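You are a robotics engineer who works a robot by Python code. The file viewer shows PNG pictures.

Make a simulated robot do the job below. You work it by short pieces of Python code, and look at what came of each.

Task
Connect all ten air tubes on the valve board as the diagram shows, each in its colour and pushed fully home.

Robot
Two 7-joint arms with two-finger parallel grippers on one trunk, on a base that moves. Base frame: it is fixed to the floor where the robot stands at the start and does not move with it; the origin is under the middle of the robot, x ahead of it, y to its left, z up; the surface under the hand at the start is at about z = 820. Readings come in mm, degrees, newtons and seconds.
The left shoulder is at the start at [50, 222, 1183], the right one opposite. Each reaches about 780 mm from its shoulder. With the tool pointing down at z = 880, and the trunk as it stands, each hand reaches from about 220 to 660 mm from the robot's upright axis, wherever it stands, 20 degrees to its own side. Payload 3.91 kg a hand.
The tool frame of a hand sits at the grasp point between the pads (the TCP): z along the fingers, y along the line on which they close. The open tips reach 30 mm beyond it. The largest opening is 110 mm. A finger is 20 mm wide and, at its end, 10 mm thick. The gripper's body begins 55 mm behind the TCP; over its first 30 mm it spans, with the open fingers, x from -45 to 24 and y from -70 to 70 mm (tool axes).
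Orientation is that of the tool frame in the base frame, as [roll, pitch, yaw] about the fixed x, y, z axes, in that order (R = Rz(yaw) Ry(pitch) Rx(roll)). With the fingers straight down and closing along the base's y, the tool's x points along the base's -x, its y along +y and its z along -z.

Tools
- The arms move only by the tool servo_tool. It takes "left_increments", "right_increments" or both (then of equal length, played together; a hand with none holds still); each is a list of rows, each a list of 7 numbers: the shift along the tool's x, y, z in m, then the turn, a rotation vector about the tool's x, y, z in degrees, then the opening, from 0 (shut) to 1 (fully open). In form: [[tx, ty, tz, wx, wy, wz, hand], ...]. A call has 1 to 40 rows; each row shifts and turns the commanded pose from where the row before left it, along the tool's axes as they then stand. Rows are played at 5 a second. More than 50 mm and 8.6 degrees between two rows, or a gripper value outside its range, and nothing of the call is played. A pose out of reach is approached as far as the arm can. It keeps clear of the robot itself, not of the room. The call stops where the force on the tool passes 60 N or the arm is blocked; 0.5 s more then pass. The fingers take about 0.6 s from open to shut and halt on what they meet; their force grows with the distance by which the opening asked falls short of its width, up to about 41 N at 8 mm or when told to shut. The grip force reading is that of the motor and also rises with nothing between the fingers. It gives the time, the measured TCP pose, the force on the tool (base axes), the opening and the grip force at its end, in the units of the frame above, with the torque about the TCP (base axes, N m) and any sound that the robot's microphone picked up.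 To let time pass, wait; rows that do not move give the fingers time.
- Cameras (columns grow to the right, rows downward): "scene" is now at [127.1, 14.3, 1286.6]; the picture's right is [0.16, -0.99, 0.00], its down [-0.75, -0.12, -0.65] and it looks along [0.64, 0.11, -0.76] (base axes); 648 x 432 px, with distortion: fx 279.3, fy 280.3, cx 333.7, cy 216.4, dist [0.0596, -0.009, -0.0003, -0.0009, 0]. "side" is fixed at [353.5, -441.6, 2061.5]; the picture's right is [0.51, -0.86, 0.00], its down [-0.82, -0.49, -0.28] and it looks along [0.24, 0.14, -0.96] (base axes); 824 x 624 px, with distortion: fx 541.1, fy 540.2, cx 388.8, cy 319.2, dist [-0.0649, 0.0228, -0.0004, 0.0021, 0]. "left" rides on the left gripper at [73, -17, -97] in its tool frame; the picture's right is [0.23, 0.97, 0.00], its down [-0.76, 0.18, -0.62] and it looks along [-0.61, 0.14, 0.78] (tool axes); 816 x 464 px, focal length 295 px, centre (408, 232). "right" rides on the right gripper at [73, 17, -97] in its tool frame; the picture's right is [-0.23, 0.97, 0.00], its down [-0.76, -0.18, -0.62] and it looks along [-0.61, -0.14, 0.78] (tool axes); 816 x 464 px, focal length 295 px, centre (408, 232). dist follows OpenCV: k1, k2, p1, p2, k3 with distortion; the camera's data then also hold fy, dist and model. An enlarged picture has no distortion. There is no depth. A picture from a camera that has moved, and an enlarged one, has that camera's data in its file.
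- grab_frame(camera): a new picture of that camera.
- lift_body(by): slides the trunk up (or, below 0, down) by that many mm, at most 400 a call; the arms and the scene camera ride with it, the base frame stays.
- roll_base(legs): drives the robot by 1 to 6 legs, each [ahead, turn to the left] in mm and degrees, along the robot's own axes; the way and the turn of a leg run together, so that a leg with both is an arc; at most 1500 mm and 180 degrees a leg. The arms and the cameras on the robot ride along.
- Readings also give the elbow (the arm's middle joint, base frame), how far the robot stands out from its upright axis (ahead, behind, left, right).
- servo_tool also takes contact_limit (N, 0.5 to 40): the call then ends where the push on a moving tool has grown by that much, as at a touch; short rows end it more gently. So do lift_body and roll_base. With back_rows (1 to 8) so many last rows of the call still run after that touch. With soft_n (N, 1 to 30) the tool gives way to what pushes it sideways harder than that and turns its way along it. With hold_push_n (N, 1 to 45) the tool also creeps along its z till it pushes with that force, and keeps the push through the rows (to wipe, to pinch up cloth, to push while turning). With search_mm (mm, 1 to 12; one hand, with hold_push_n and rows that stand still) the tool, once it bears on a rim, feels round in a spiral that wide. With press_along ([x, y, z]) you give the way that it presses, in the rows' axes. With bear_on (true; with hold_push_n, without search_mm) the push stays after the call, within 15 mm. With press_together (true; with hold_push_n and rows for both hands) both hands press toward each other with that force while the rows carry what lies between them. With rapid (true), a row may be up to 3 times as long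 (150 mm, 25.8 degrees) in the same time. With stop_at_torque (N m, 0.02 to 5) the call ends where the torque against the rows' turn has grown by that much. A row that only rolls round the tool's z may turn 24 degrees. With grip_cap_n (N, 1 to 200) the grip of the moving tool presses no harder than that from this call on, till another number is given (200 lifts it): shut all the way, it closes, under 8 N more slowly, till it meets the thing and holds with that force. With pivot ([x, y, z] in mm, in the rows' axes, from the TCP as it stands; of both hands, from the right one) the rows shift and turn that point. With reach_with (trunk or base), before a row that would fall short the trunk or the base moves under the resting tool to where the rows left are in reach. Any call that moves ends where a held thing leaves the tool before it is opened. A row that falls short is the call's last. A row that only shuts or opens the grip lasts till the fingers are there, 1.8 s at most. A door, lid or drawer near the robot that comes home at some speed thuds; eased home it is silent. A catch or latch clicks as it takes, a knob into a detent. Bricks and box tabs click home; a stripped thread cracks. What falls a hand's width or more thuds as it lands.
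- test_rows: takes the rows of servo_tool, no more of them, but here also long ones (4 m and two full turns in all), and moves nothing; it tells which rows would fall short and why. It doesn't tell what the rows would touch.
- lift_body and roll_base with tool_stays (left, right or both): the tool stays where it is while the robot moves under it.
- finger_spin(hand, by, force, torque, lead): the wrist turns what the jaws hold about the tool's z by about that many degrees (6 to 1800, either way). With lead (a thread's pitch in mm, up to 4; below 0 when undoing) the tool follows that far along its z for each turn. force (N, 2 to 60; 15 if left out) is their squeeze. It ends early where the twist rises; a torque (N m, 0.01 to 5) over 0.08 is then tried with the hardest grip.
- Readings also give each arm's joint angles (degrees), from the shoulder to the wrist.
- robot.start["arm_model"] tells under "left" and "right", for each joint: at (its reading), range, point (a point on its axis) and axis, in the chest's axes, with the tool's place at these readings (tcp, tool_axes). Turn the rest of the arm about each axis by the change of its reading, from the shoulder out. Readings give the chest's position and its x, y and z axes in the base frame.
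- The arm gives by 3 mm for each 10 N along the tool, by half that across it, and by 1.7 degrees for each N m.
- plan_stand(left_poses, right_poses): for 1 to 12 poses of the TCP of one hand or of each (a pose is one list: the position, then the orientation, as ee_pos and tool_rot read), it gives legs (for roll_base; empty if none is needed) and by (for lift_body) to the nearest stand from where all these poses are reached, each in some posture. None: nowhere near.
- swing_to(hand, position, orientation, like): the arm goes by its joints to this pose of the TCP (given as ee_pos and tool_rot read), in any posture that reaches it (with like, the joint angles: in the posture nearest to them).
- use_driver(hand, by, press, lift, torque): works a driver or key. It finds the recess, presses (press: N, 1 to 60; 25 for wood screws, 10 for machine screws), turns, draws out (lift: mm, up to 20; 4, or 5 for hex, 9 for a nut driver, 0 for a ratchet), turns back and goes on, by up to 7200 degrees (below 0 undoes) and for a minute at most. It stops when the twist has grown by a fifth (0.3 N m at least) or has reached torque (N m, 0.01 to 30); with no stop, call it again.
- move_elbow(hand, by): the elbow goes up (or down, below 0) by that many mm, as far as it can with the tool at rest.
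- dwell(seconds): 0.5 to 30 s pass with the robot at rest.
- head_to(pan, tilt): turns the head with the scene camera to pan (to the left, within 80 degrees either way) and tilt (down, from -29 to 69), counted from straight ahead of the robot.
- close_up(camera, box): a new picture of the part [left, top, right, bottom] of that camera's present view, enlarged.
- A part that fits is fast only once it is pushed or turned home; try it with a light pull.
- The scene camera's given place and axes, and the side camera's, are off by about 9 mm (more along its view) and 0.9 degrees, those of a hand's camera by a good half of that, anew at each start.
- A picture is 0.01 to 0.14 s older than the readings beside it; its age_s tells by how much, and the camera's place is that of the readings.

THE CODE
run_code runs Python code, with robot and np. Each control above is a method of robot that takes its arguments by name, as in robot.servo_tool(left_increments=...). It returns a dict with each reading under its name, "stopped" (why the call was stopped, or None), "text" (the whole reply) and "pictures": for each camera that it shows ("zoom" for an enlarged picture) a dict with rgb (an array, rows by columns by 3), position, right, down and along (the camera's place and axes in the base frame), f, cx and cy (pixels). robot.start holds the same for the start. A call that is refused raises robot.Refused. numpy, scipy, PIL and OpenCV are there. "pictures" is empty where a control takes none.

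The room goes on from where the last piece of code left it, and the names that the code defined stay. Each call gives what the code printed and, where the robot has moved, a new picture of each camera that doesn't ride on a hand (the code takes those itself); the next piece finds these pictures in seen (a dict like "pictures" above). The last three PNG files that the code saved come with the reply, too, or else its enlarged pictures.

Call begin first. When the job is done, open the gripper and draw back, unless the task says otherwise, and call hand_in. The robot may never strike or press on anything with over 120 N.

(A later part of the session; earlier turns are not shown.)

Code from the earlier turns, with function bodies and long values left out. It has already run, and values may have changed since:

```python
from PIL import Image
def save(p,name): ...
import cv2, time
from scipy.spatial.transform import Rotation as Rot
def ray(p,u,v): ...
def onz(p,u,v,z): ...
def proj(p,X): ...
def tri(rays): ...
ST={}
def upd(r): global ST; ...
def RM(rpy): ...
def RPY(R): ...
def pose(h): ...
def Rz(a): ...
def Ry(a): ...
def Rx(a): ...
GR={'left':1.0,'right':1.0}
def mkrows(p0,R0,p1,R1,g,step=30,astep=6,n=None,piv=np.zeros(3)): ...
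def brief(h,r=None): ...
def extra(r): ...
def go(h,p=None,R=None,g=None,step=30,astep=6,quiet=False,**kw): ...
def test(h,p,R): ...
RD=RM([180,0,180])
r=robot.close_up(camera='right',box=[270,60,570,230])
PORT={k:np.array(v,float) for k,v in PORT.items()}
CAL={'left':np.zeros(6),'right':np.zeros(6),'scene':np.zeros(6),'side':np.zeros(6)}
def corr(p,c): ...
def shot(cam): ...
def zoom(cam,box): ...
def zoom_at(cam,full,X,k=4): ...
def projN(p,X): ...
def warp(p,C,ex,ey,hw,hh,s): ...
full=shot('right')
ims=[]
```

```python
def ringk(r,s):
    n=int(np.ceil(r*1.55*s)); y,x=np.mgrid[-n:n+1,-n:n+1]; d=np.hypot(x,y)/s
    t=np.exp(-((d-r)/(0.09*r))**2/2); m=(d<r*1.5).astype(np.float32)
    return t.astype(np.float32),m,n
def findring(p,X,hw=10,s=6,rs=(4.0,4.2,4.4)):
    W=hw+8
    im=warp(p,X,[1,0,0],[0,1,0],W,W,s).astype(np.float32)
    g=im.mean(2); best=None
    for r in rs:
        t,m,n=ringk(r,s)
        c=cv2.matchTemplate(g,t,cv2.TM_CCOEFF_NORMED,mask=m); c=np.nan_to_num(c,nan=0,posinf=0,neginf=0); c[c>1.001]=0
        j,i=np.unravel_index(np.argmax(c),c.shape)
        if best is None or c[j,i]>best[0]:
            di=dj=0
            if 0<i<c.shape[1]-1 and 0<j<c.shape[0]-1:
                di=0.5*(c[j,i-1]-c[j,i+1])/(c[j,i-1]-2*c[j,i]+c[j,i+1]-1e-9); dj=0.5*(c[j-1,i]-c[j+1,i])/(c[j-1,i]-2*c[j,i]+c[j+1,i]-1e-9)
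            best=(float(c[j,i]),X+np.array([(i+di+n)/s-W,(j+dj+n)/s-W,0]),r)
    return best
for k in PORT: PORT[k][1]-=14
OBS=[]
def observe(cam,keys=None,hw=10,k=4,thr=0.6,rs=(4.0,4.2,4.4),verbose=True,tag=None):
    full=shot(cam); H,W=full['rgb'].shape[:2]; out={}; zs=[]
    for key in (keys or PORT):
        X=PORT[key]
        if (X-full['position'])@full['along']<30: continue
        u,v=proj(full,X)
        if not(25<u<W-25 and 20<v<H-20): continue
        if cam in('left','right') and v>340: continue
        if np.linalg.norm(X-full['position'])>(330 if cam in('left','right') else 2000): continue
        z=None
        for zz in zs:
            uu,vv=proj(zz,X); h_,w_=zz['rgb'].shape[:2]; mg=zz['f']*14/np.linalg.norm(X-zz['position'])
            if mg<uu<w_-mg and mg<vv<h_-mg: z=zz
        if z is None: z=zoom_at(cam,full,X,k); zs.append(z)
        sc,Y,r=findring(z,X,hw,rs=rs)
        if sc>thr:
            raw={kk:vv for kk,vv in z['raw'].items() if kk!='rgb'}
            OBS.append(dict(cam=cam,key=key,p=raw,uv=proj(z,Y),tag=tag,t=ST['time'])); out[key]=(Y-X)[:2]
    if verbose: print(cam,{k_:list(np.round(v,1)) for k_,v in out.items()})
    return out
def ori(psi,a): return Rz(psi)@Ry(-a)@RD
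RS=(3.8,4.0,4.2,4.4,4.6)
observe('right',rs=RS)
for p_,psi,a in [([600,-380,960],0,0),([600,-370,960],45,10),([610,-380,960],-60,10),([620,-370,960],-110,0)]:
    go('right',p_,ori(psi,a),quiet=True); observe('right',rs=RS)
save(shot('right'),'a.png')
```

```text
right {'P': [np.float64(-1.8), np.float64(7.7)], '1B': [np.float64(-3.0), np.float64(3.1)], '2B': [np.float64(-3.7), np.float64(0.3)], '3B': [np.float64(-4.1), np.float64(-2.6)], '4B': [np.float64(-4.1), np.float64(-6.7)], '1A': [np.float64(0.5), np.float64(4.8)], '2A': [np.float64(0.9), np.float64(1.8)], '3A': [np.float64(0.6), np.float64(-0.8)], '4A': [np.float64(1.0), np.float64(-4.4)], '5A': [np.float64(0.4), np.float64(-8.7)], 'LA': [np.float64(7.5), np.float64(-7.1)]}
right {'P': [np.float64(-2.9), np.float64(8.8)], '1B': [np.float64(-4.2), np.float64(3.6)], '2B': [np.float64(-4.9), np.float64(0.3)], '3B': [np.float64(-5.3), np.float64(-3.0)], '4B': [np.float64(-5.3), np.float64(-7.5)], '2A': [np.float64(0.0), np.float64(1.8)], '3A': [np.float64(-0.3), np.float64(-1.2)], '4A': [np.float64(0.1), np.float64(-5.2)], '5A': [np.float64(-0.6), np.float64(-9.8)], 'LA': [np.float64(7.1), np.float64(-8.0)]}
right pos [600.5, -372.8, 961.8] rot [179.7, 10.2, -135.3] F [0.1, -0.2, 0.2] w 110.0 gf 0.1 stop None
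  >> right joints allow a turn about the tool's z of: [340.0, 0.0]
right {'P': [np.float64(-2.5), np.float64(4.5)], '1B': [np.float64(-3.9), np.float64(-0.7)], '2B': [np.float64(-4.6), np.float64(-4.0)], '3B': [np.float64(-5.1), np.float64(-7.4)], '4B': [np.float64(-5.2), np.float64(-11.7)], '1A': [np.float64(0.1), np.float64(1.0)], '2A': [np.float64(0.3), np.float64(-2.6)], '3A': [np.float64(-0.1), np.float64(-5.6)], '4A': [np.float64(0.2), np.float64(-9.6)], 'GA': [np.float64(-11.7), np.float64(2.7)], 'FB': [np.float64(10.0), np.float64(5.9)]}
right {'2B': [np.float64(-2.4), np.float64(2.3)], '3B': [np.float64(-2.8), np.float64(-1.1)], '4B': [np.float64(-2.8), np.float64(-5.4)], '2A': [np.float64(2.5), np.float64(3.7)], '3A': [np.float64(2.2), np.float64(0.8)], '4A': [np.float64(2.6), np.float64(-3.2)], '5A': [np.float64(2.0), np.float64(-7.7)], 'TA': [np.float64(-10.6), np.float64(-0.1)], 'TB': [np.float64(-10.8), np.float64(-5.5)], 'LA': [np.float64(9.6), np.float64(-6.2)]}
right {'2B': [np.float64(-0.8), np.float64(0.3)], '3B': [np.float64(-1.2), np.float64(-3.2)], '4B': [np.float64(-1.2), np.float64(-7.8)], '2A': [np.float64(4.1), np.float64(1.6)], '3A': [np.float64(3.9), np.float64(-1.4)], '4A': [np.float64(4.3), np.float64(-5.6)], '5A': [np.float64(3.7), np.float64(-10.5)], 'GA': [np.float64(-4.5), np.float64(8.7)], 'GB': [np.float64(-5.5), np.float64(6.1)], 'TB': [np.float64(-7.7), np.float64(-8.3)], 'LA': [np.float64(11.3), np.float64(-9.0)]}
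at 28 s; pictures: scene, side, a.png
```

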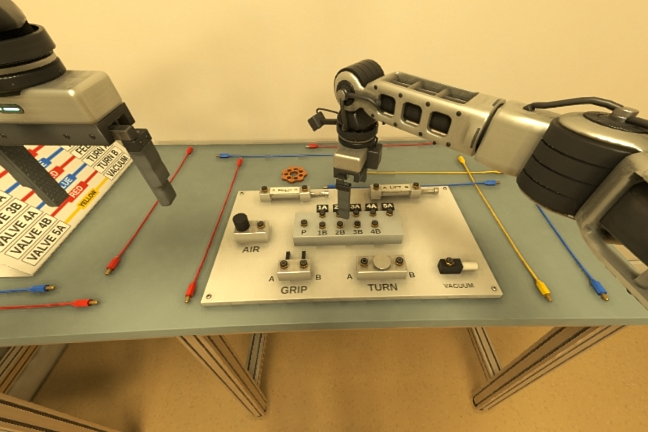

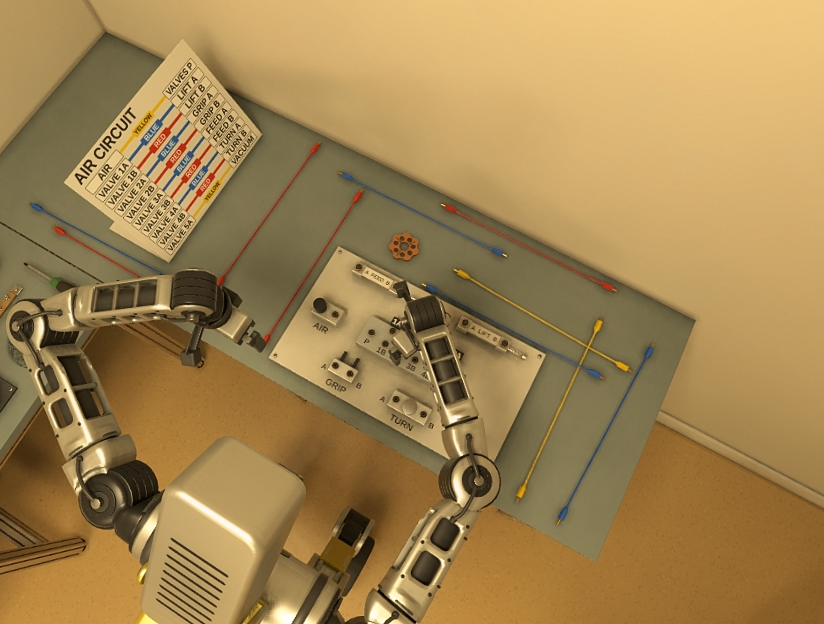

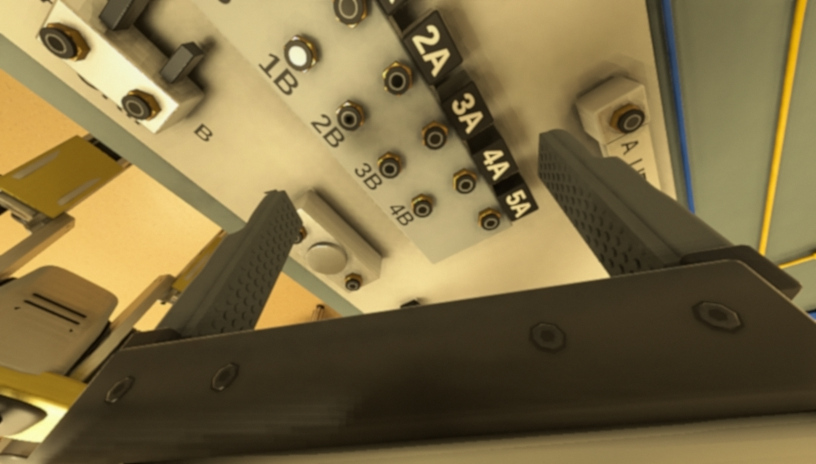

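```python
from scipy.optimize import least_squares
def fmt(v,n=1): return [round(float(x),n) for x in v]
def observe(cam,keys=None,hw=8,k=4,thr=0.6,rs=(3.8,4.0,4.2,4.4),verbose=True,tag=None,keep=True):
    full=shot(cam); H,W=full['rgb'].shape[:2]; out={}; zs=[]
    for key in (keys or PORT):
        X=PORT[key]
        if (X-full['position'])@full['along']<30: continue
        u,v=proj(full,X)
        if not(25<u<W-25 and 20<v<H-20): continue
        if cam in('left','right') and v>340: continue
        if np.linalg.norm(X-full['position'])>(330 if cam in('left','right') else 2000): continue
        z=None
        for zz in zs:
            uu,vv=proj(zz,X); h_,w_=zz['rgb'].shape[:2]; mg=zz['f']*14/np.linalg.norm(X-zz['position'])
            if mg<uu<w_-mg and mg<vv<h_-mg: z=zz
        if z is None: z=zoom_at(cam,full,X,k); zs.append(z)
        sc,Y,r=findring(z,X,hw,rs=rs)
        if sc>thr:
            raw={kk:vv for kk,vv in z['raw'].items() if kk!='rgb'}
            if keep: OBS.append(dict(cam=cam,key=key,p=raw,uv=proj(z,Y),tag=tag,t=ST['time']))
            out[key]=(Y-X)[:2]
    if verbose: print(cam,{k_:fmt(v) for k_,v in out.items()})
    return out
def bundle(cams,obs=None,apply=True):
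    obs=[o for o in (obs or OBS) if o['cam'] in cams]
    keys=sorted({o['key'] for o in obs})
    x0=np.concatenate([CAL[c] for c in cams]+[PORT[k] for k in keys])
    def unpack(x):
        return {c:x[6*i:6*i+6] for i,c in enumerate(cams)},{k:x[6*len(cams)+3*i:6*len(cams)+3*i+3] for i,k in enumerate(keys)}
    def res(x):
        C,P=unpack(x); out=[]
        for o in obs:
            q=corr(o['p'],C[o['cam']]); X=P[o['key']]
            out.append((projN(q,X)-o['uv'])*np.linalg.norm(X-q['position'])/q['f'])
        for c in cams: out.append(C[c]*np.array([.1,.1,.1,.8,.8,.8]))
        for k in keys: out.append((P[k]-PORT[k])*0.02)
        return np.concatenate(out)
    s=least_squares(res,x0,loss='soft_l1',f_scale=1.0)
    C,P=unpack(s.x); r=s.fun[:2*len(obs)].reshape(-1,2)
    print('rms',np.sqrt((r**2).mean()))
    for t in sorted({(o['t'],o['cam']) for o in obs}):
        m=np.array([(o['t'],o['cam'])==t for o in obs]); print(t,m.sum(),'mean',fmt(r[m].mean(0),2),'sd',fmt(r[m].std(0),2))
    for c in cams: print(c,fmt(C[c],2))
    print({k:fmt(P[k]) for k in keys})
    if apply:
        CAL.update({c:C[c].copy() for c in cams}); PORT.update({k:P[k].copy() for k in keys})
bundle(['right'])
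```

```text
rms 0.23838527195769024
(18.2, 'right') 11 mean [-0.15, -0.1] sd [0.35, 0.24]
(19.7, 'right') 10 mean [-0.06, 0.19] sd [0.32, 0.07]
(21.8, 'right') 11 mean [0.27, -0.03] sd [0.22, 0.12]
(25.8, 'right') 10 mean [-0.08, 0.04] sd [0.06, 0.12]
(28.0, 'right') 11 mean [0.05, -0.09] sd [0.1, 0.14]
right [-0.21, 3.61, 12.51, -0.16, -0.04, -0.27]
{'1A': [631.2, -302.8, 877.6], '1B': [596.5, -304.5, 878.2], '2A': [630.7, -341.8, 880.0], '2B': [597.1, -343.0, 879.7], '3A': [632.1, -379.4, 879.9], '3B': [598.5, -380.6, 879.7], '4A': [633.5, -417.0, 879.9], '4B': [599.9, -418.3, 879.8], '5A': [634.7, -454.4, 880.2], 'FB': [733.1, -250.8, 870.3], 'GA': [497.7, -236.6, 876.2], 'GB': [493.8, -272.5, 870.4], 'LA': [731.1, -433.6, 876.9], 'P': [603.1, -264.2, 878.0], 'TA': [501.2, -390.7, 872.9], 'TB': [505.2, -456.4, 876.0]}
at 28 s; pictures: none, as the robot has not moved
```

```python
OBS[:]=[o for o in OBS]
for k,d in {'AIR':[592,-172,880],'FA':[728,-152,877],'FB':[730,-252,877],'LB':[736,-534,877],'VAC':[505,-556,868],'GB':[497,-274,876]}.items(): PORT[k]=np.array(d,float)
for p_,psi,a in [([600,-420,950],-90,-45),([520,-500,950],-120,-40),([680,-470,950],-130,-40),([540,-440,960],-60,20),([580,-420,990],-10,35)]:
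    go('right',p_,ori(psi,a),quiet=True); print(ST['right_joint angles'],ST['right_elbow']); observe('right')
bundle(['right'])
```

```text
right pos [602.8, -421.2, 951.2] rot [179.4, -45.0, 90.8] F [-0.6, 0.3, 0.0] w 110.0 gf 0.0 stop None
  >> right joints allow a turn about the tool's z of: [240.0, -110.0]
[63.0, 33.6, -62.3, 72.5, -75.7, 70.4, -63.2] [350.7, -699.0, 1073.9]
right {'1B': [-0.0, -2.8], '2B': [0.8, -2.6], '3B': [0.7, -2.0], '4B': [0.6, -1.5], '1A': [-1.2, -2.8], '2A': [0.4, -2.7], '3A': [0.3, -2.2], '4A': [0.2, -1.6], '5A': [0.2, -1.4], 'GB': [4.0, -3.1], 'TB': [1.9, -0.9]}
right pos [517.2, -499.3, 950.9] rot [-179.8, -39.9, 59.6] F [-0.3, -0.3, -1.1] w 110.0 gf 0.1 stop None
  >> right joints allow a turn about the tool's z of: [190.0, -150.0]
[54.3, 62.6, -63.9, 113.2, -96.5, 51.6, -15.9] [246.6, -804.0, 1099.3]
right {'4B': [-3.4, -3.3], '5A': [-3.6, -3.3], 'TA': [-1.4, -0.2], 'TB': [-2.6, -3.0]}
[65.1, 35.0, -64.2, 72.8, -99.1, 56.0, -21.1] [352.5, -703.7, 1080.9]
right {'P': [-2.9, -4.4], '1B': [-2.8, -3.8], '2B': [-1.5, -3.9], '4B': [-1.8, -3.0], '1A': [-4.2, -3.7], '2A': [-1.6, -4.1], '4A': [-2.0, -3.1], 'LA': [-1.8, -3.9], 'LB': [-3.1, -1.5]}
[83.8, 23.9, -90.3, 94.3, -111.0, 100.7, -49.9] [395.1, -649.6, 1153.1]
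right {'4B': [-3.0, 0.7], '4A': [-3.4, 0.7], '5A': [-3.6, 0.9], 'TB': [-2.5, 0.9], 'VAC': [0.8, -0.7], 'LA': [-5.2, 0.7], 'LB': [-6.6, 3.7]}
[90.7, 28.9, -97.5, 105.1, -126.7, 82.2, -88.7] [386.9, -674.8, 1184.1]
right {'4B': [-2.1, -1.1], '2A': [-2.3, -1.1], '3A': [-2.1, -1.1], '4A': [-1.9, -1.2], '5A': [-1.9, -1.6], 'FB': [-8.7, -6.8], 'LA': [-1.6, -2.1]}
rms 0.47057603279526805
(18.2, 'right') 11 mean [-0.8, -0.35] sd [0.35, 0.24]
(19.7, 'right') 10 mean [0.1, 0.34] sd [0.16, 0.15]
(21.8, 'right') 11 mean [0.55, 0.26] sd [0.39, 0.31]
(25.8, 'right') 10 mean [-0.36, -0.07] sd [0.22, 0.18]
(28.0, 'right') 11 mean [0.06, 0.11] sd [0.29, 0.13]
(30.3, 'right') 11 mean [-0.4, 0.34] sd [0.33, 0.5]
(32.0, 'right') 4 mean [-0.25, -0.4] sd [0.22, 0.27]
(33.6, 'right') 9 mean [0.58, -0.35] sd [0.39, 0.2]
(37.0, 'right') 7 mean [0.43, 0.03] sd [0.27, 0.15]
(39.1, 'right') 7 mean [0.26, -0.07] sd [0.34, 0.27]
right [0.12, 3.48, 13.38, 0.32, -0.39, 0.36]
{'1A': [630.0, -304.0, 877.9], '1B': [596.2, -304.7, 877.8], '2A': [631.1, -341.6, 877.4], '2B': [597.3, -342.4, 877.5], '3A': [632.3, -379.6, 876.8], '3B': [598.5, -380.3, 876.9], '4A': [632.8, -417.4, 877.1], '4B': [599.1, -418.5, 876.6], '5A': [634.1, -455.7, 876.2], 'FB': [731.2, -254.3, 870.8], 'GA': [498.0, -233.3, 873.2], 'GB': [500.1, -271.4, 874.0], 'LA': [731.7, -435.8, 872.9], 'LB': [733.6, -535.5, 872.0], 'P': [602.9, -264.8, 878.0], 'TA': [501.3, -388.2, 872.1], 'TB': [503.0, -455.9, 871.6], 'VAC': [504.8, -554.5, 866.2]}
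at 39 s; pictures: scene, side, 124_zoom.png, 125_zoom.png, 126_zoom.png
```

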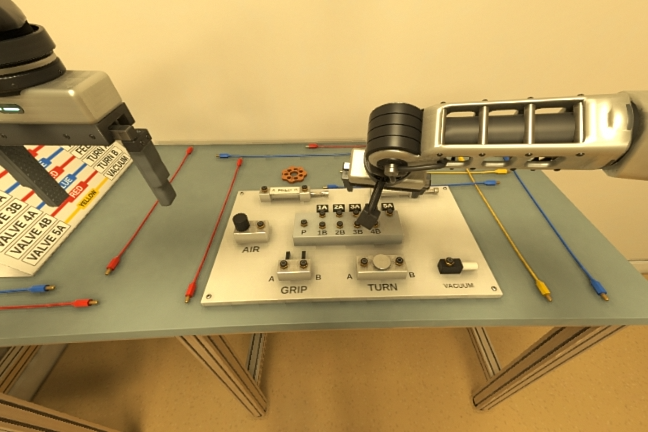

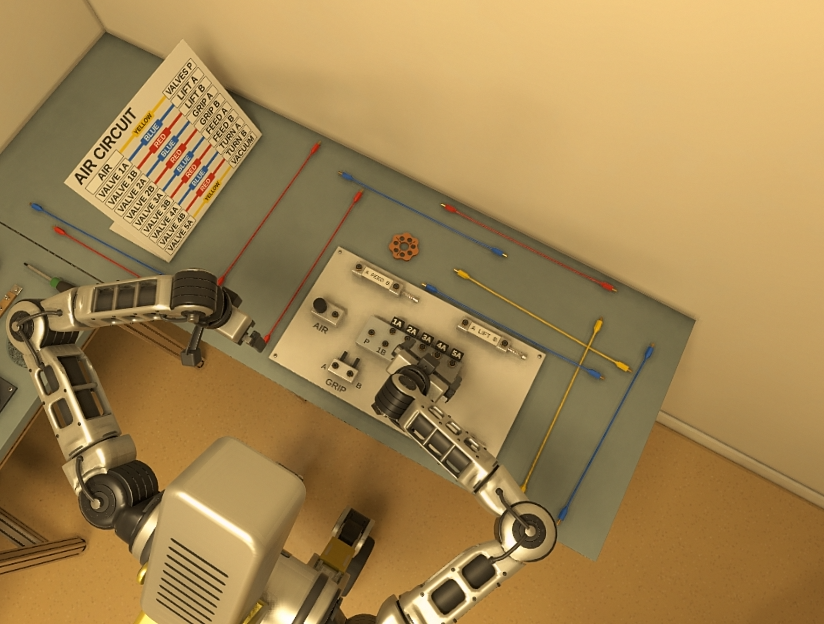

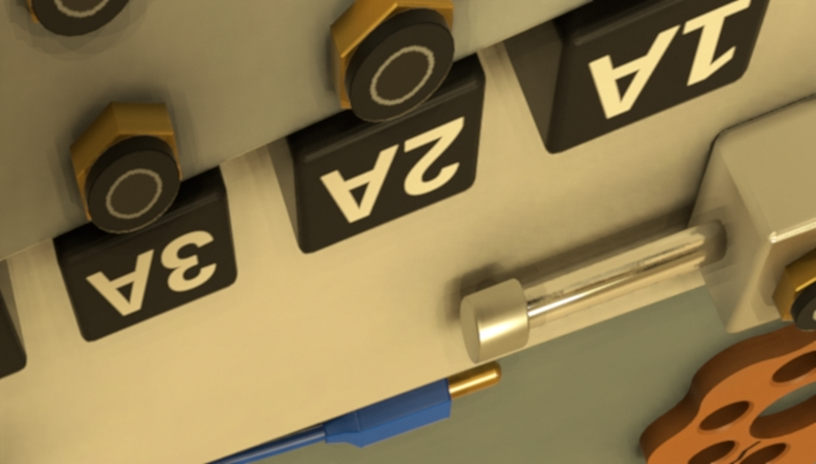

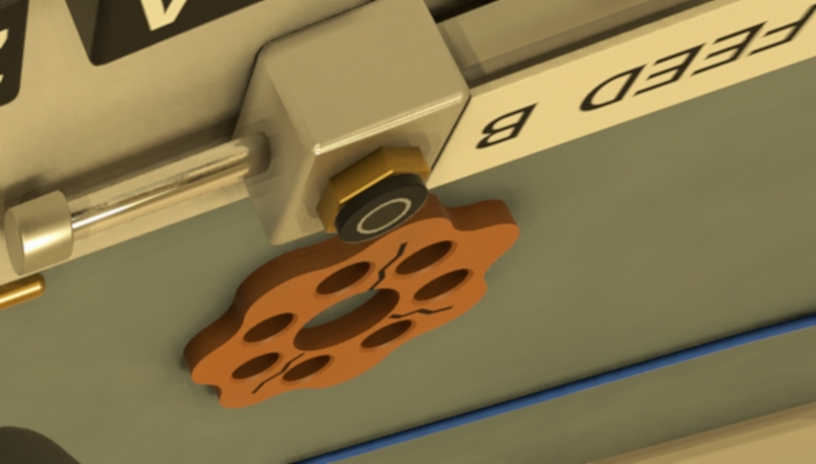

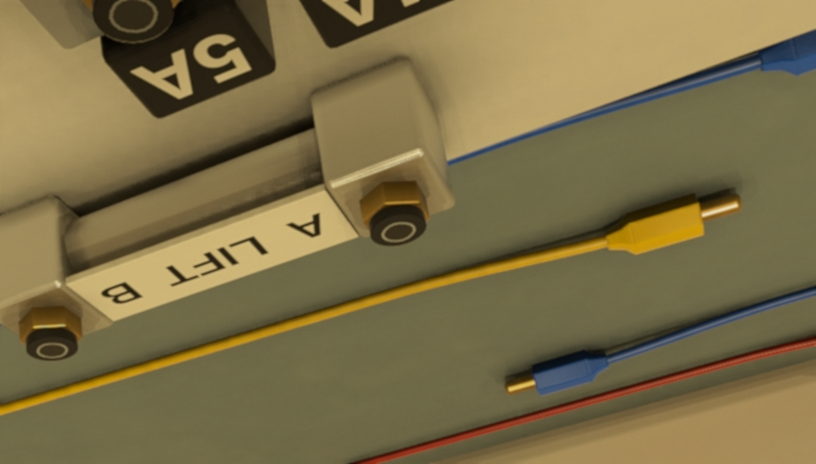

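```python
def tiny(): Image.fromarray(np.zeros((8,8,3),np.uint8)).save('t.png')
go('right',[470,-640,1080],ori(-40,0),quiet=True)
go('left',[580,-270,985],ori(0,20),quiet=True); observe('left',hw=12,rs=RS)
for p_,psi,a in [([600,-290,960],0,0),([610,-260,960],60,10),([620,-270,960],110,0),([600,-260,950],90,-45),([540,-190,955],110,-35),([680,-190,950],120,-40)]:
    go('left',p_,ori(psi,a),quiet=True); observe('left',hw=12,rs=RS)
bundle(['left','right'])
save(shot('left'),'a.png')
```

```text
left pos [578.9, -272.7, 982.6] rot [179.4, 19.8, 179.5] F [0.5, 0.3, -0.8] w 109.7 gf 0.0 stop None
  >> left joints allow a turn about the tool's z of: [60.0, -310.0]
left {'AIR': [4.8, 1.0], 'P': [0.5, 2.0], '1B': [0.7, 2.2], '2B': [0.9, 2.3], '3B': [1.3, 2.3], '4B': [1.9, 2.6], '1A': [0.4, 2.5], '2A': [0.9, 2.4], '3A': [1.3, 2.5], '4A': [1.6, 2.9], '5A': [2.3, 2.7], 'FB': [0.5, 1.0]}
left {'AIR': [6.2, 0.5], 'P': [1.8, 1.4], '1B': [1.9, 1.6], '2B': [1.9, 1.8], '3B': [2.1, 1.9], '4B': [2.6, 2.3], '1A': [1.6, 1.9], '2A': [1.9, 1.9], '4A': [2.4, 2.5], '5A': [2.7, 2.5], 'FA': [-5.6, -6.1], 'FB': [0.6, 0.5]}
left {'AIR': [5.0, 2.0], 'P': [0.7, 2.8], '1B': [0.8, 3.0], '1A': [0.5, 3.3], 'GA': [0.4, 2.6], 'GB': [-0.2, 2.5], 'FA': [-6.4, -6.0]}
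left {'AIR': [3.5, -0.1], 'P': [-1.0, 1.3], '1B': [-1.1, 1.7], '1A': [-1.4, 1.9], '2A': [-1.5, 2.0], 'GA': [-1.6, 1.1], 'TA': [-1.7, 2.0], 'FA': [-7.2, -8.1], 'FB': [-5.5, 0.3]}
left {'P': [-0.2, 3.9], '1B': [-0.3, 4.7], '2B': [-0.5, 5.5], '3B': [-0.8, 6.1], '4B': [-0.6, 7.0], '1A': [-1.1, 4.9], '2A': [-1.2, 5.5], '3A': [-1.5, 6.2], 'TA': [1.2, 5.8], 'FB': [-5.7, 1.1]}
left {'AIR': [1.8, 1.6], 'P': [-2.9, 3.9], '1B': [-2.9, 4.4], 'GA': [-1.6, 2.5], 'GB': [-2.5, 3.7], 'FA': [-11.6, -4.1]}
left {'1B': [-0.7, 4.3], '2B': [-1.0, 4.5], '3B': [-1.4, 4.5], '4B': [-1.3, 4.8], '1A': [-1.0, 4.6], '2A': [-1.3, 4.5], '3A': [-1.7, 4.6], '4A': [-1.2, 5.3], 'GB': [-1.0, 3.7], 'FA': [-6.2, -3.3], 'FB': [-5.8, 0.5]}
rms 0.5688349522128461
(18.2, 'right') 11 mean [-0.68, -0.72] sd [0.2, 0.11]
(19.7, 'right') 10 mean [0.12, 0.67] sd [0.11, 0.11]
(21.8, 'right') 11 mean [0.34, 0.35] sd [0.65, 0.24]
(25.8, 'right') 10 mean [-0.23, -0.34] sd [0.22, 0.23]
(28.0, 'right') 11 mean [-0.22, -0.2] sd [0.25, 0.16]
(30.3, 'right') 11 mean [-0.4, 1.17] sd [0.25, 0.28]
(32.0, 'right') 4 mean [-0.15, 0.05] sd [0.27, 0.15]
(33.6, 'right') 9 mean [0.69, -0.36] sd [0.36, 0.19]
(37.0, 'right') 7 mean [0.6, 0.13] sd [0.39, 0.18]
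(39.1, 'right') 7 mean [0.39, -0.43] sd [0.38, 0.34]
(44.0, 'left') 12 mean [-0.22, 0.76] sd [0.14, 0.25]
(45.2, 'left') 12 mean [0.08, -0.17] sd [0.15, 0.29]
(47.9, 'left') 7 mean [0.48, -0.28] sd [0.27, 0.22]
(50.2, 'left') 9 mean [-0.36, 0.57] sd [0.25, 0.27]
(52.3, 'left') 10 mean [0.34, -1.26] sd [0.37, 0.4]
(53.5, 'left') 6 mean [-0.18, -0.1] sd [0.1, 0.25]
(54.9, 'left') 11 mean [-0.01, 0.04] sd [0.16, 0.11]
left [0.61, -1.03, -1.3, 0.36, -0.25, -0.24]
right [0.05, 2.39, 13.74, 0.22, -0.23, 0.21]
{'1A': [630.3, -303.0, 876.0], '1B': [596.3, -303.9, 875.9], '2A': [631.3, -341.1, 875.8], '2B': [597.4, -342.0, 875.8], '3A': [632.6, -379.2, 875.4], '3B': [598.6, -380.1, 875.4], '4A': [633.4, -417.2, 875.6], '4B': [599.6, -418.2, 875.4], '5A': [634.7, -455.2, 875.5], 'AIR': [596.2, -171.0, 876.7], 'FA': [724.8, -155.5, 870.9], 'FB': [727.7, -255.4, 871.1], 'GA': [497.5, -233.3, 871.5], 'GB': [499.2, -271.1, 872.1], 'LA': [732.5, -435.3, 871.8], 'LB': [735.0, -535.4, 870.7], 'P': [602.9, -263.8, 875.9], 'TA': [501.9, -388.1, 871.2], 'TB': [503.7, -455.7, 871.1], 'VAC': [505.5, -554.2, 865.8]}
at 55 s; pictures: scene, side, a.png
```

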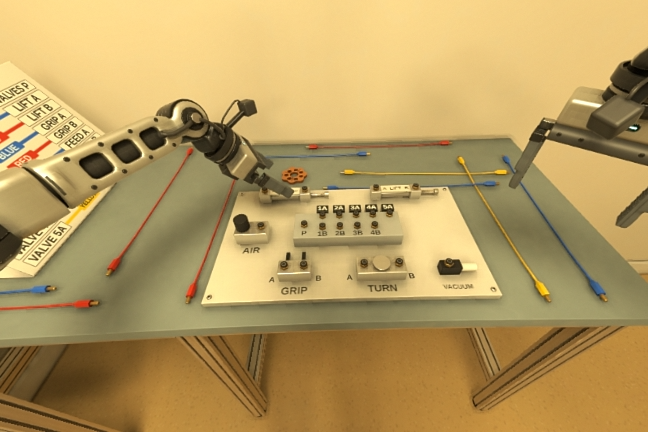

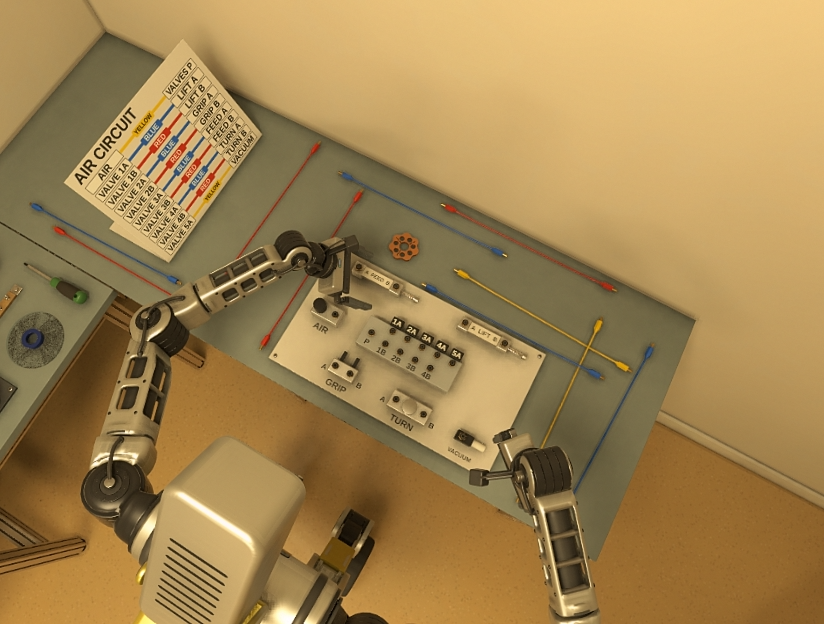

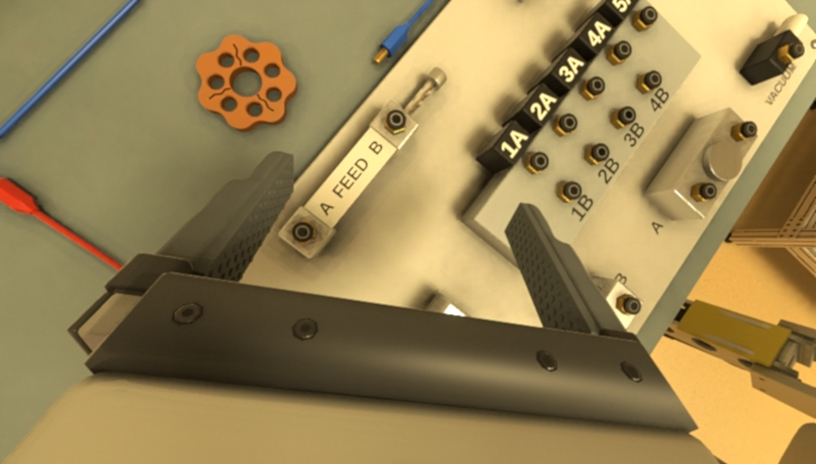

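```python
go('left',[560,-60,1020],ori(90,-10),quiet=True)
go('left',[450,120,920],ori(90,0),quiet=True)
f=shot('left'); save(f,'a.png')
z=zoom_at('left',f,np.array([445,140,826.]),4); save(z,'b.png'); ZA=z
go('left',[450,120,920],ori(20,0),quiet=True)
f=shot('left'); z=zoom_at('left',f,np.array([445,140,826.]),4); save(z,'c.png'); ZB=z
```

```text
at 62 s; pictures: scene, side, a.png, b.png, c.png
```

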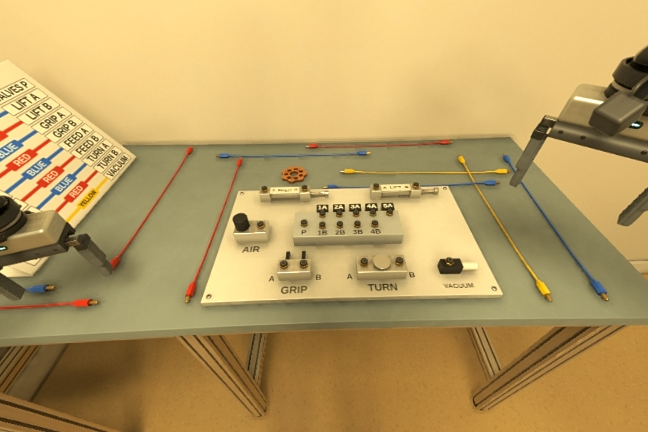

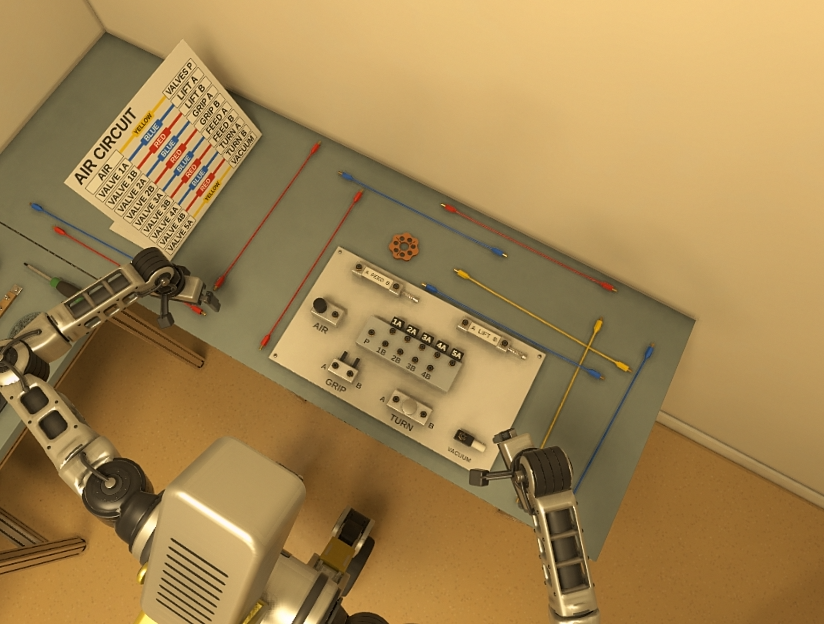

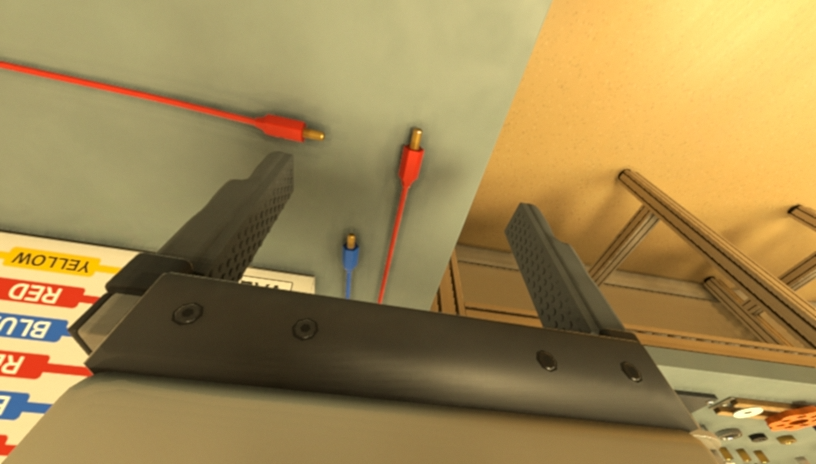

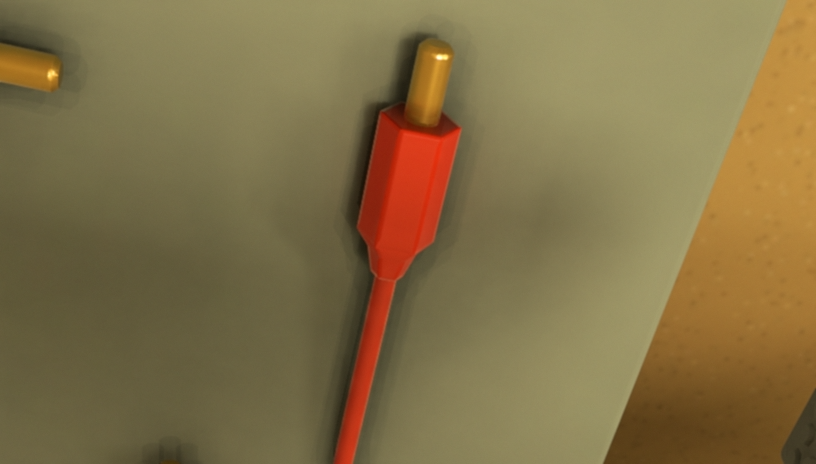

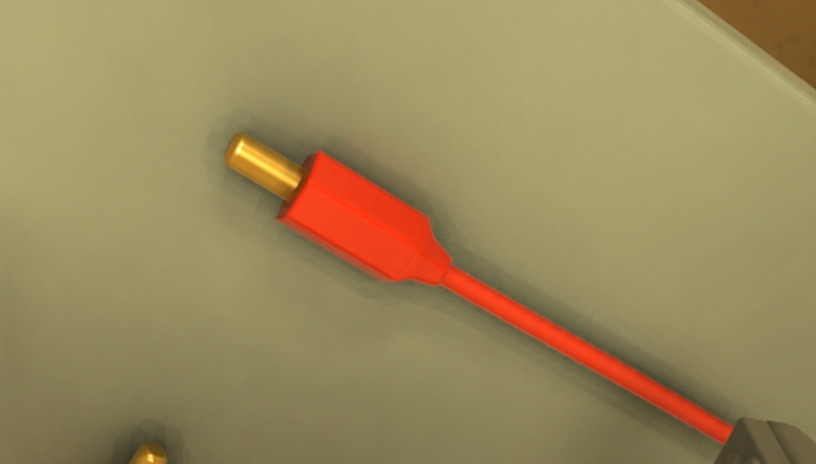

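```python
for n_,a,b in [('tip',(436,44),(231,147)),('face',(421,120),(296,186)),('end',(386,276),(447,273)),('cornerTopR',(439,137),(290,203)),('cornerTopL',(402,130),(309,171))]:
    print(n_,*tri([ray(ZA,*a),ray(ZB,*b)]))
def grid(im,hw,hh,s,step=10):
    im=im.copy()
    for x in range(-(hw//step)*step,hw+1,step):
        X=int((x+hw)*s); cv2.line(im,(X,0),(X,8),(255,255,255),1); cv2.putText(im,str(x),(X-8,20),0,0.35,(255,255,255),1)
        for y in range(-(hh//step)*step,hh+1,step):
            cv2.circle(im,(X,int((y+hh)*s)),1,(0,255,255),-1)
    for y in range(-(hh//step)*step,hh+1,step):
        Y=int((y+hh)*s); cv2.putText(im,str(y),(2,Y+4),0,0.35,(255,255,255),1)
    return im
Xt=tri([ray(ZA,436,44),ray(ZB,231,147)])[0]; Xe=tri([ray(ZA,386,276),ray(ZB,447,273)])[0]
d=(Xe-Xt);d[2]=0;d/=np.linalg.norm(d); n=np.cross(d,[0,0,1])
ims=[grid(warp(z,Xt+d*25,d,n,35,15,10),35,15,10,5) for z in (ZA,ZB)]
Image.fromarray(np.vstack(ims)).save('a.png')
```

```text
tip [448.7 106.7 826.8] [0.24396975256359743, 0.24396975256365955]
face [448.1 119.1 827.7] [0.15702623849002598, 0.15702623848984523]
end [447.1 150.  826.2] [0.26106207006946114, 0.2610620700693715]
cornerTopR [446.3 116.5 840.9] [0.7541994440778487, 0.7541994440779233]
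cornerTopL [449.1 123.5 817.6] [1.9599526683277313, 1.9599526683277126]
at 62 s; pictures: a.png
```

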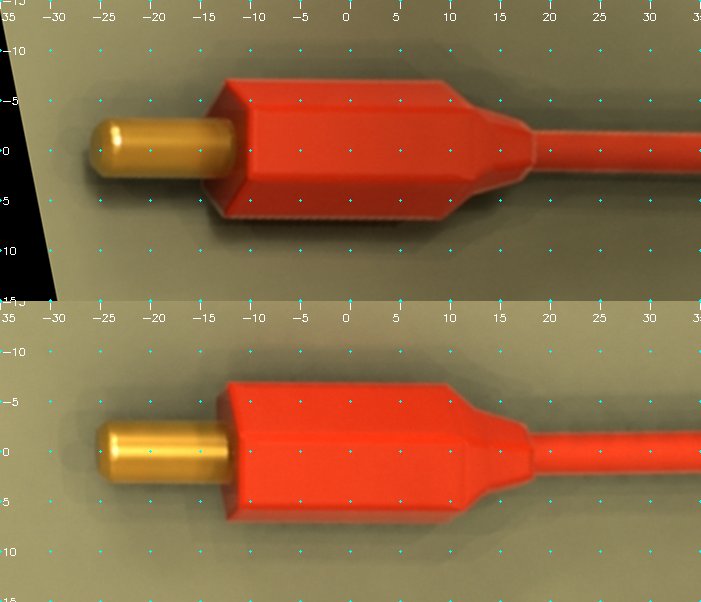

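```python
go('left',[450,0,1050],ori(20,0),g=0.11,quiet=True)
go('left',[470,-300,1050],ori(90,0),quiet=True)
robot.head_to(pan=0,tilt=30)
f=shot('scene')
pl,Rl=pose('left')
z=zoom_at('scene',f,pl+np.array([0,0,50]),2.2); 
save(z,'a.png')
im1=grid(warp(z,pl+Rl@np.array([20,0,-40.]),Rl[:,0],Rl[:,2],100,100,3),100,100,3,20)
z=zoom_at('scene',f,pl+np.array([0,0,0]),5); 
im3=grid(warp(z,pl+Rl@np.array([0,0,0.]),Rl[:,0],Rl[:,2],25,50,6),25,50,6,10)
go('left',[470,-300,1050],ori(0,0),quiet=True)
pl,Rl=pose('left'); f=shot('scene'); z=zoom_at('scene',f,pl+np.array([0,0,50]),2.2)
im2=grid(warp(z,pl+Rl@np.array([0,0,-40.]),-Rl[:,1],Rl[:,2],100,100,3),100,100,3,20)
Image.fromarray(np.hstack([im1,im3,im2])).save('b.png')
save(shot('left'),'c.png'); brief('left')
```

```text
left pos [472.3, -299.9, 1049.0] rot [-179.8, 0.0, 179.9] F [-0.1, 0.6, 0.2] w 11.7 gf 0.3 stop None
at 71 s; pictures: scene, side, a.png, b.png, c.png
```

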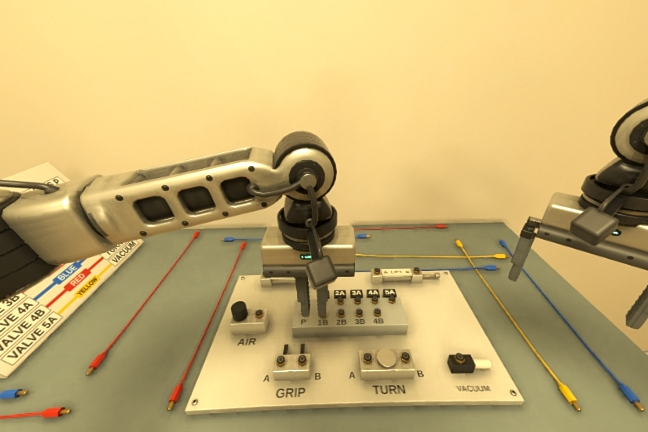

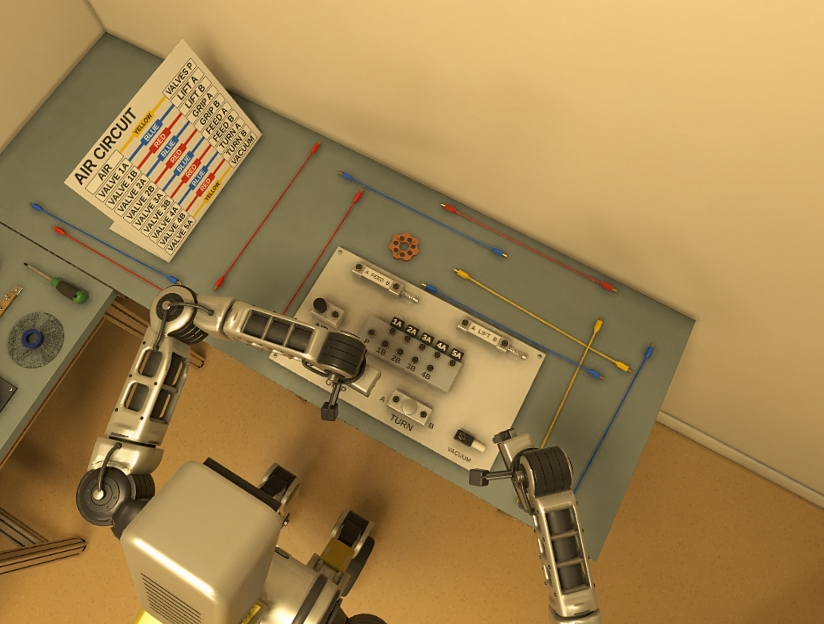

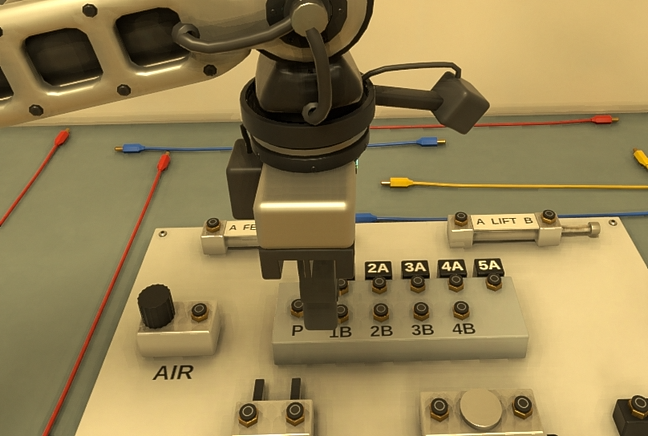

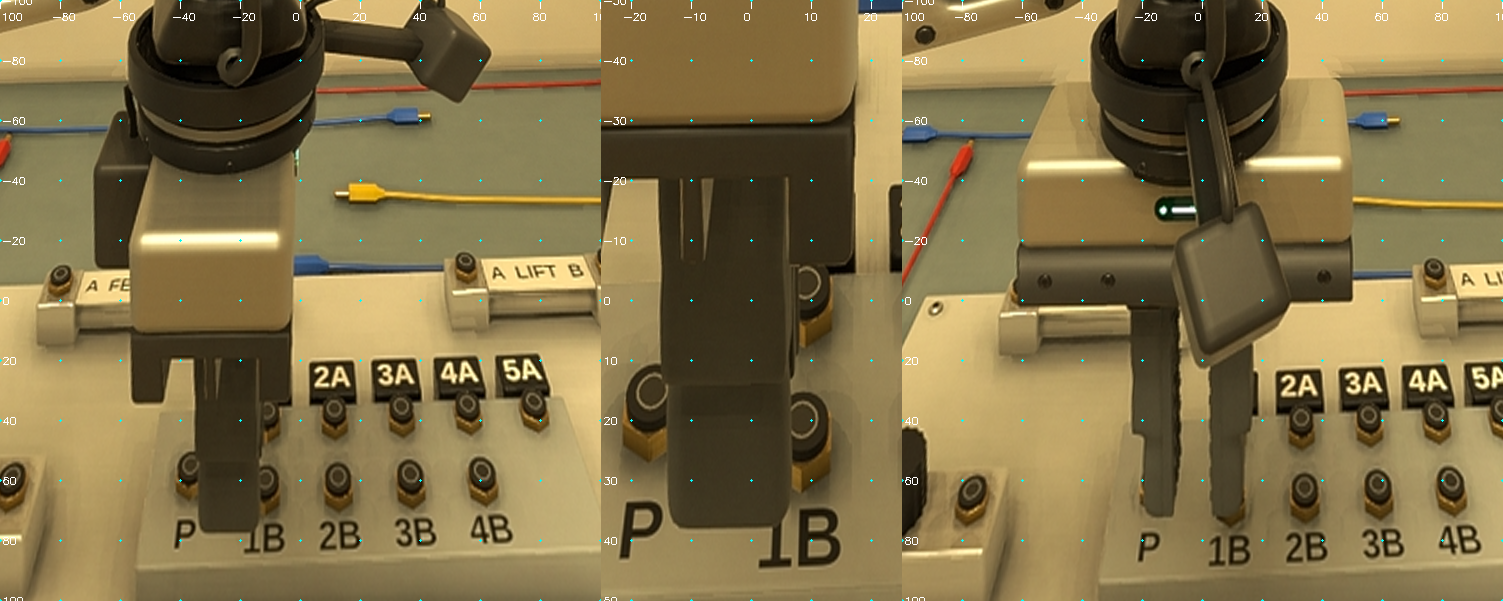

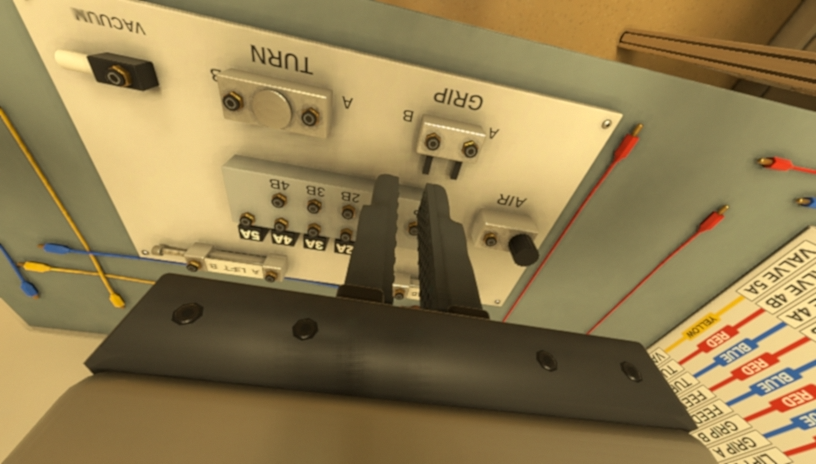

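```python
def goP(h,p,R,g=None,tol=0.5,n=3,**kw):
    r=go(h,p,R,g,quiet=True,**kw) 
    for i in range(n):
        p0,R0=pose(h)
        if r['stopped']: break
        if np.linalg.norm(p0-p)<tol and np.degrees(Rot.from_matrix(R0.T@R).magnitude())<0.4: break
        r=go(h,p,R,quiet=True)
    return r
def go(h,p=None,R=None,g=None,step=30,astep=6,quiet=False,**kw):
    p0,R0=pose(h)
    if p is None:p=p0
    if R is None:R=R0
    if g is not None: GR[h]=g
    rows=mkrows(p0,R0,p,R,GR[h],step,astep)
    for i in range(0,len(rows),40):
        r=upd(robot.servo_tool(**{h+'_increments':rows[i:i+40]},**kw))
        if r['stopped']: break
    err=np.linalg.norm(pose(h)[0]-p)
    if not quiet or r['stopped'] or err>6: brief(h); extra(r)
    return r
def grip(h,g,n=1,**kw):
    GR[h]=g; r=upd(robot.servo_tool(**{h+'_increments':[[0,0,0,0,0,0,g]]*n},**kw)); return r
robot.head_to(pan=25,tilt=48)
dd=-d; F=np.array([448.2,119.3,826.5]); az=np.degrees(np.arctan2(dd[1],dd[0])); print(az)
go('left',[450,60,1000],ori(az+180,0),g=0.25,quiet=True)
T=F+12*dd
goP('left',np.array([T[0],T[1],870]),ori(az+180,0)); brief('left')
save(shot('left'),'a.png')
r=go('left',[T[0],T[1],845],ori(az+180,0),step=2,contact_limit=3)
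f=shot('left'); save(zoom_at('left',f,F,4),'b.png')
```

```text
-87.85381617164774
left pos [448.2, 106.8, 870.5] rot [-179.9, 0.1, -87.8] F [0.5, -1.1, 0.2] w 27.8 gf 0.1 stop None
left pos [447.4, 108.5, 849.6] rot [179.9, 0.0, -87.7] F [0.3, 0.0, 1.3] w 27.8 gf 0.2 stop stopped in row 12 (left hand): the force on the tool changed by as much as was asked; the commanded pose now lies on the row's line, as far along as the tool got
  >> left joints allow a turn about the tool's z of: [100.0, -240.0] | stopped in row 12 (left hand): the force on the tool changed by as much as was asked; the commanded pose now lies on the row's line, as far along as the tool got
at 81 s; pictures: scene, side, a.png, b.png
```

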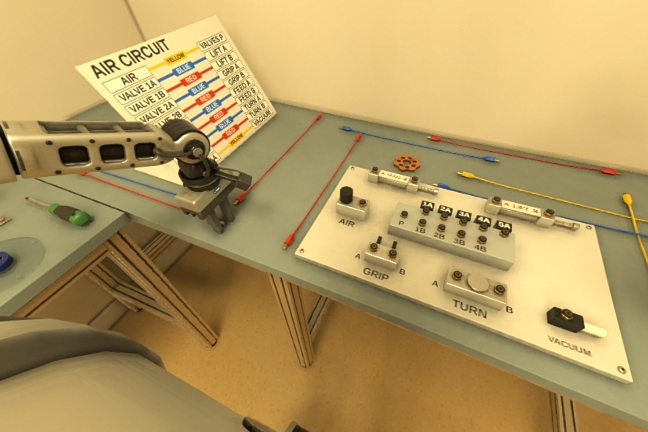

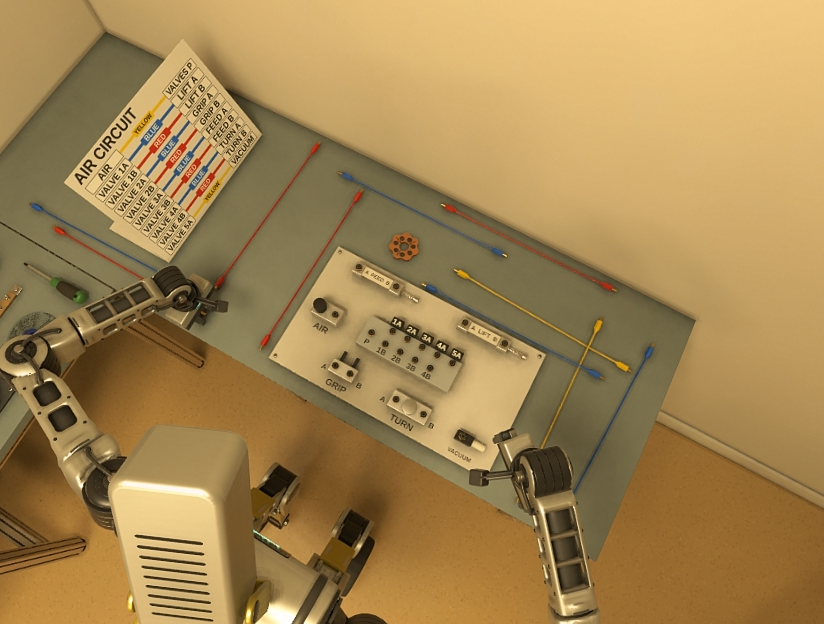

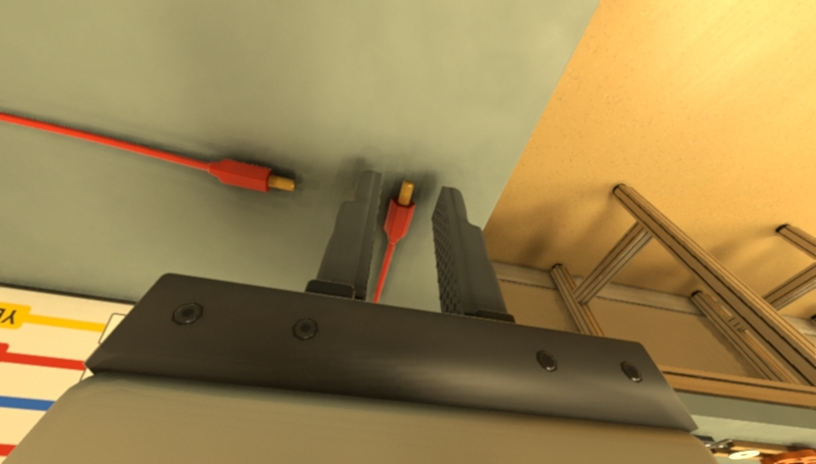

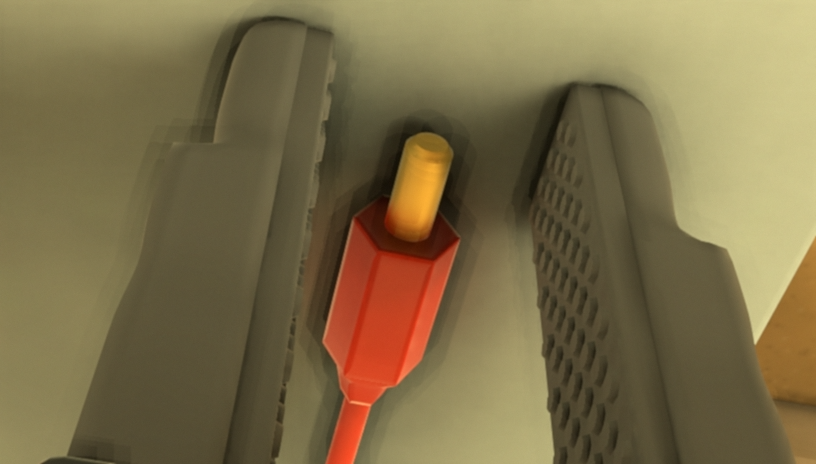

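```python
goP('left',np.array([T[0],T[1],851.3]),ori(az+180,0)); brief('left')
grip('left',0); brief('left')
f=shot('left'); save(zoom_at('left',f,F,4),'a.png')
go('left',[440,105,900],step=10); 
go('left',[445,-50,1050],step=15); 
f=shot('left'); pl,Rl=pose('left'); save(zoom_at('left',f,pl+Rl@np.array([-12,0,25.]),4),'b.png')
```

```text
left pos [450.0, 106.6, 851.3] rot [-179.9, -0.2, -88.2] F [-0.3, 0.1, -0.4] w 27.8 gf 0.0 stop None
left pos [449.9, 106.7, 851.3] rot [-179.8, -0.2, -88.2] F [0.2, 0.4, -0.1] w 4.2 gf 40.9 stop None
left pos [438.4, 104.5, 899.1] rot [-179.8, -0.2, -88.2] F [-0.7, 0.2, -0.2] w 4.2 gf 40.8 stop None
  >> left joints allow a turn about the tool's z of: [100.0, -240.0]
left pos [447.2, -48.5, 1049.7] rot [-179.8, -0.1, -88.1] F [0.1, -0.3, -0.1] w 4.2 gf 41.2 stop None
  >> left joints allow a turn about the tool's z of: [130.0, -210.0]
at 89 s; pictures: scene, side, a.png, b.png
```

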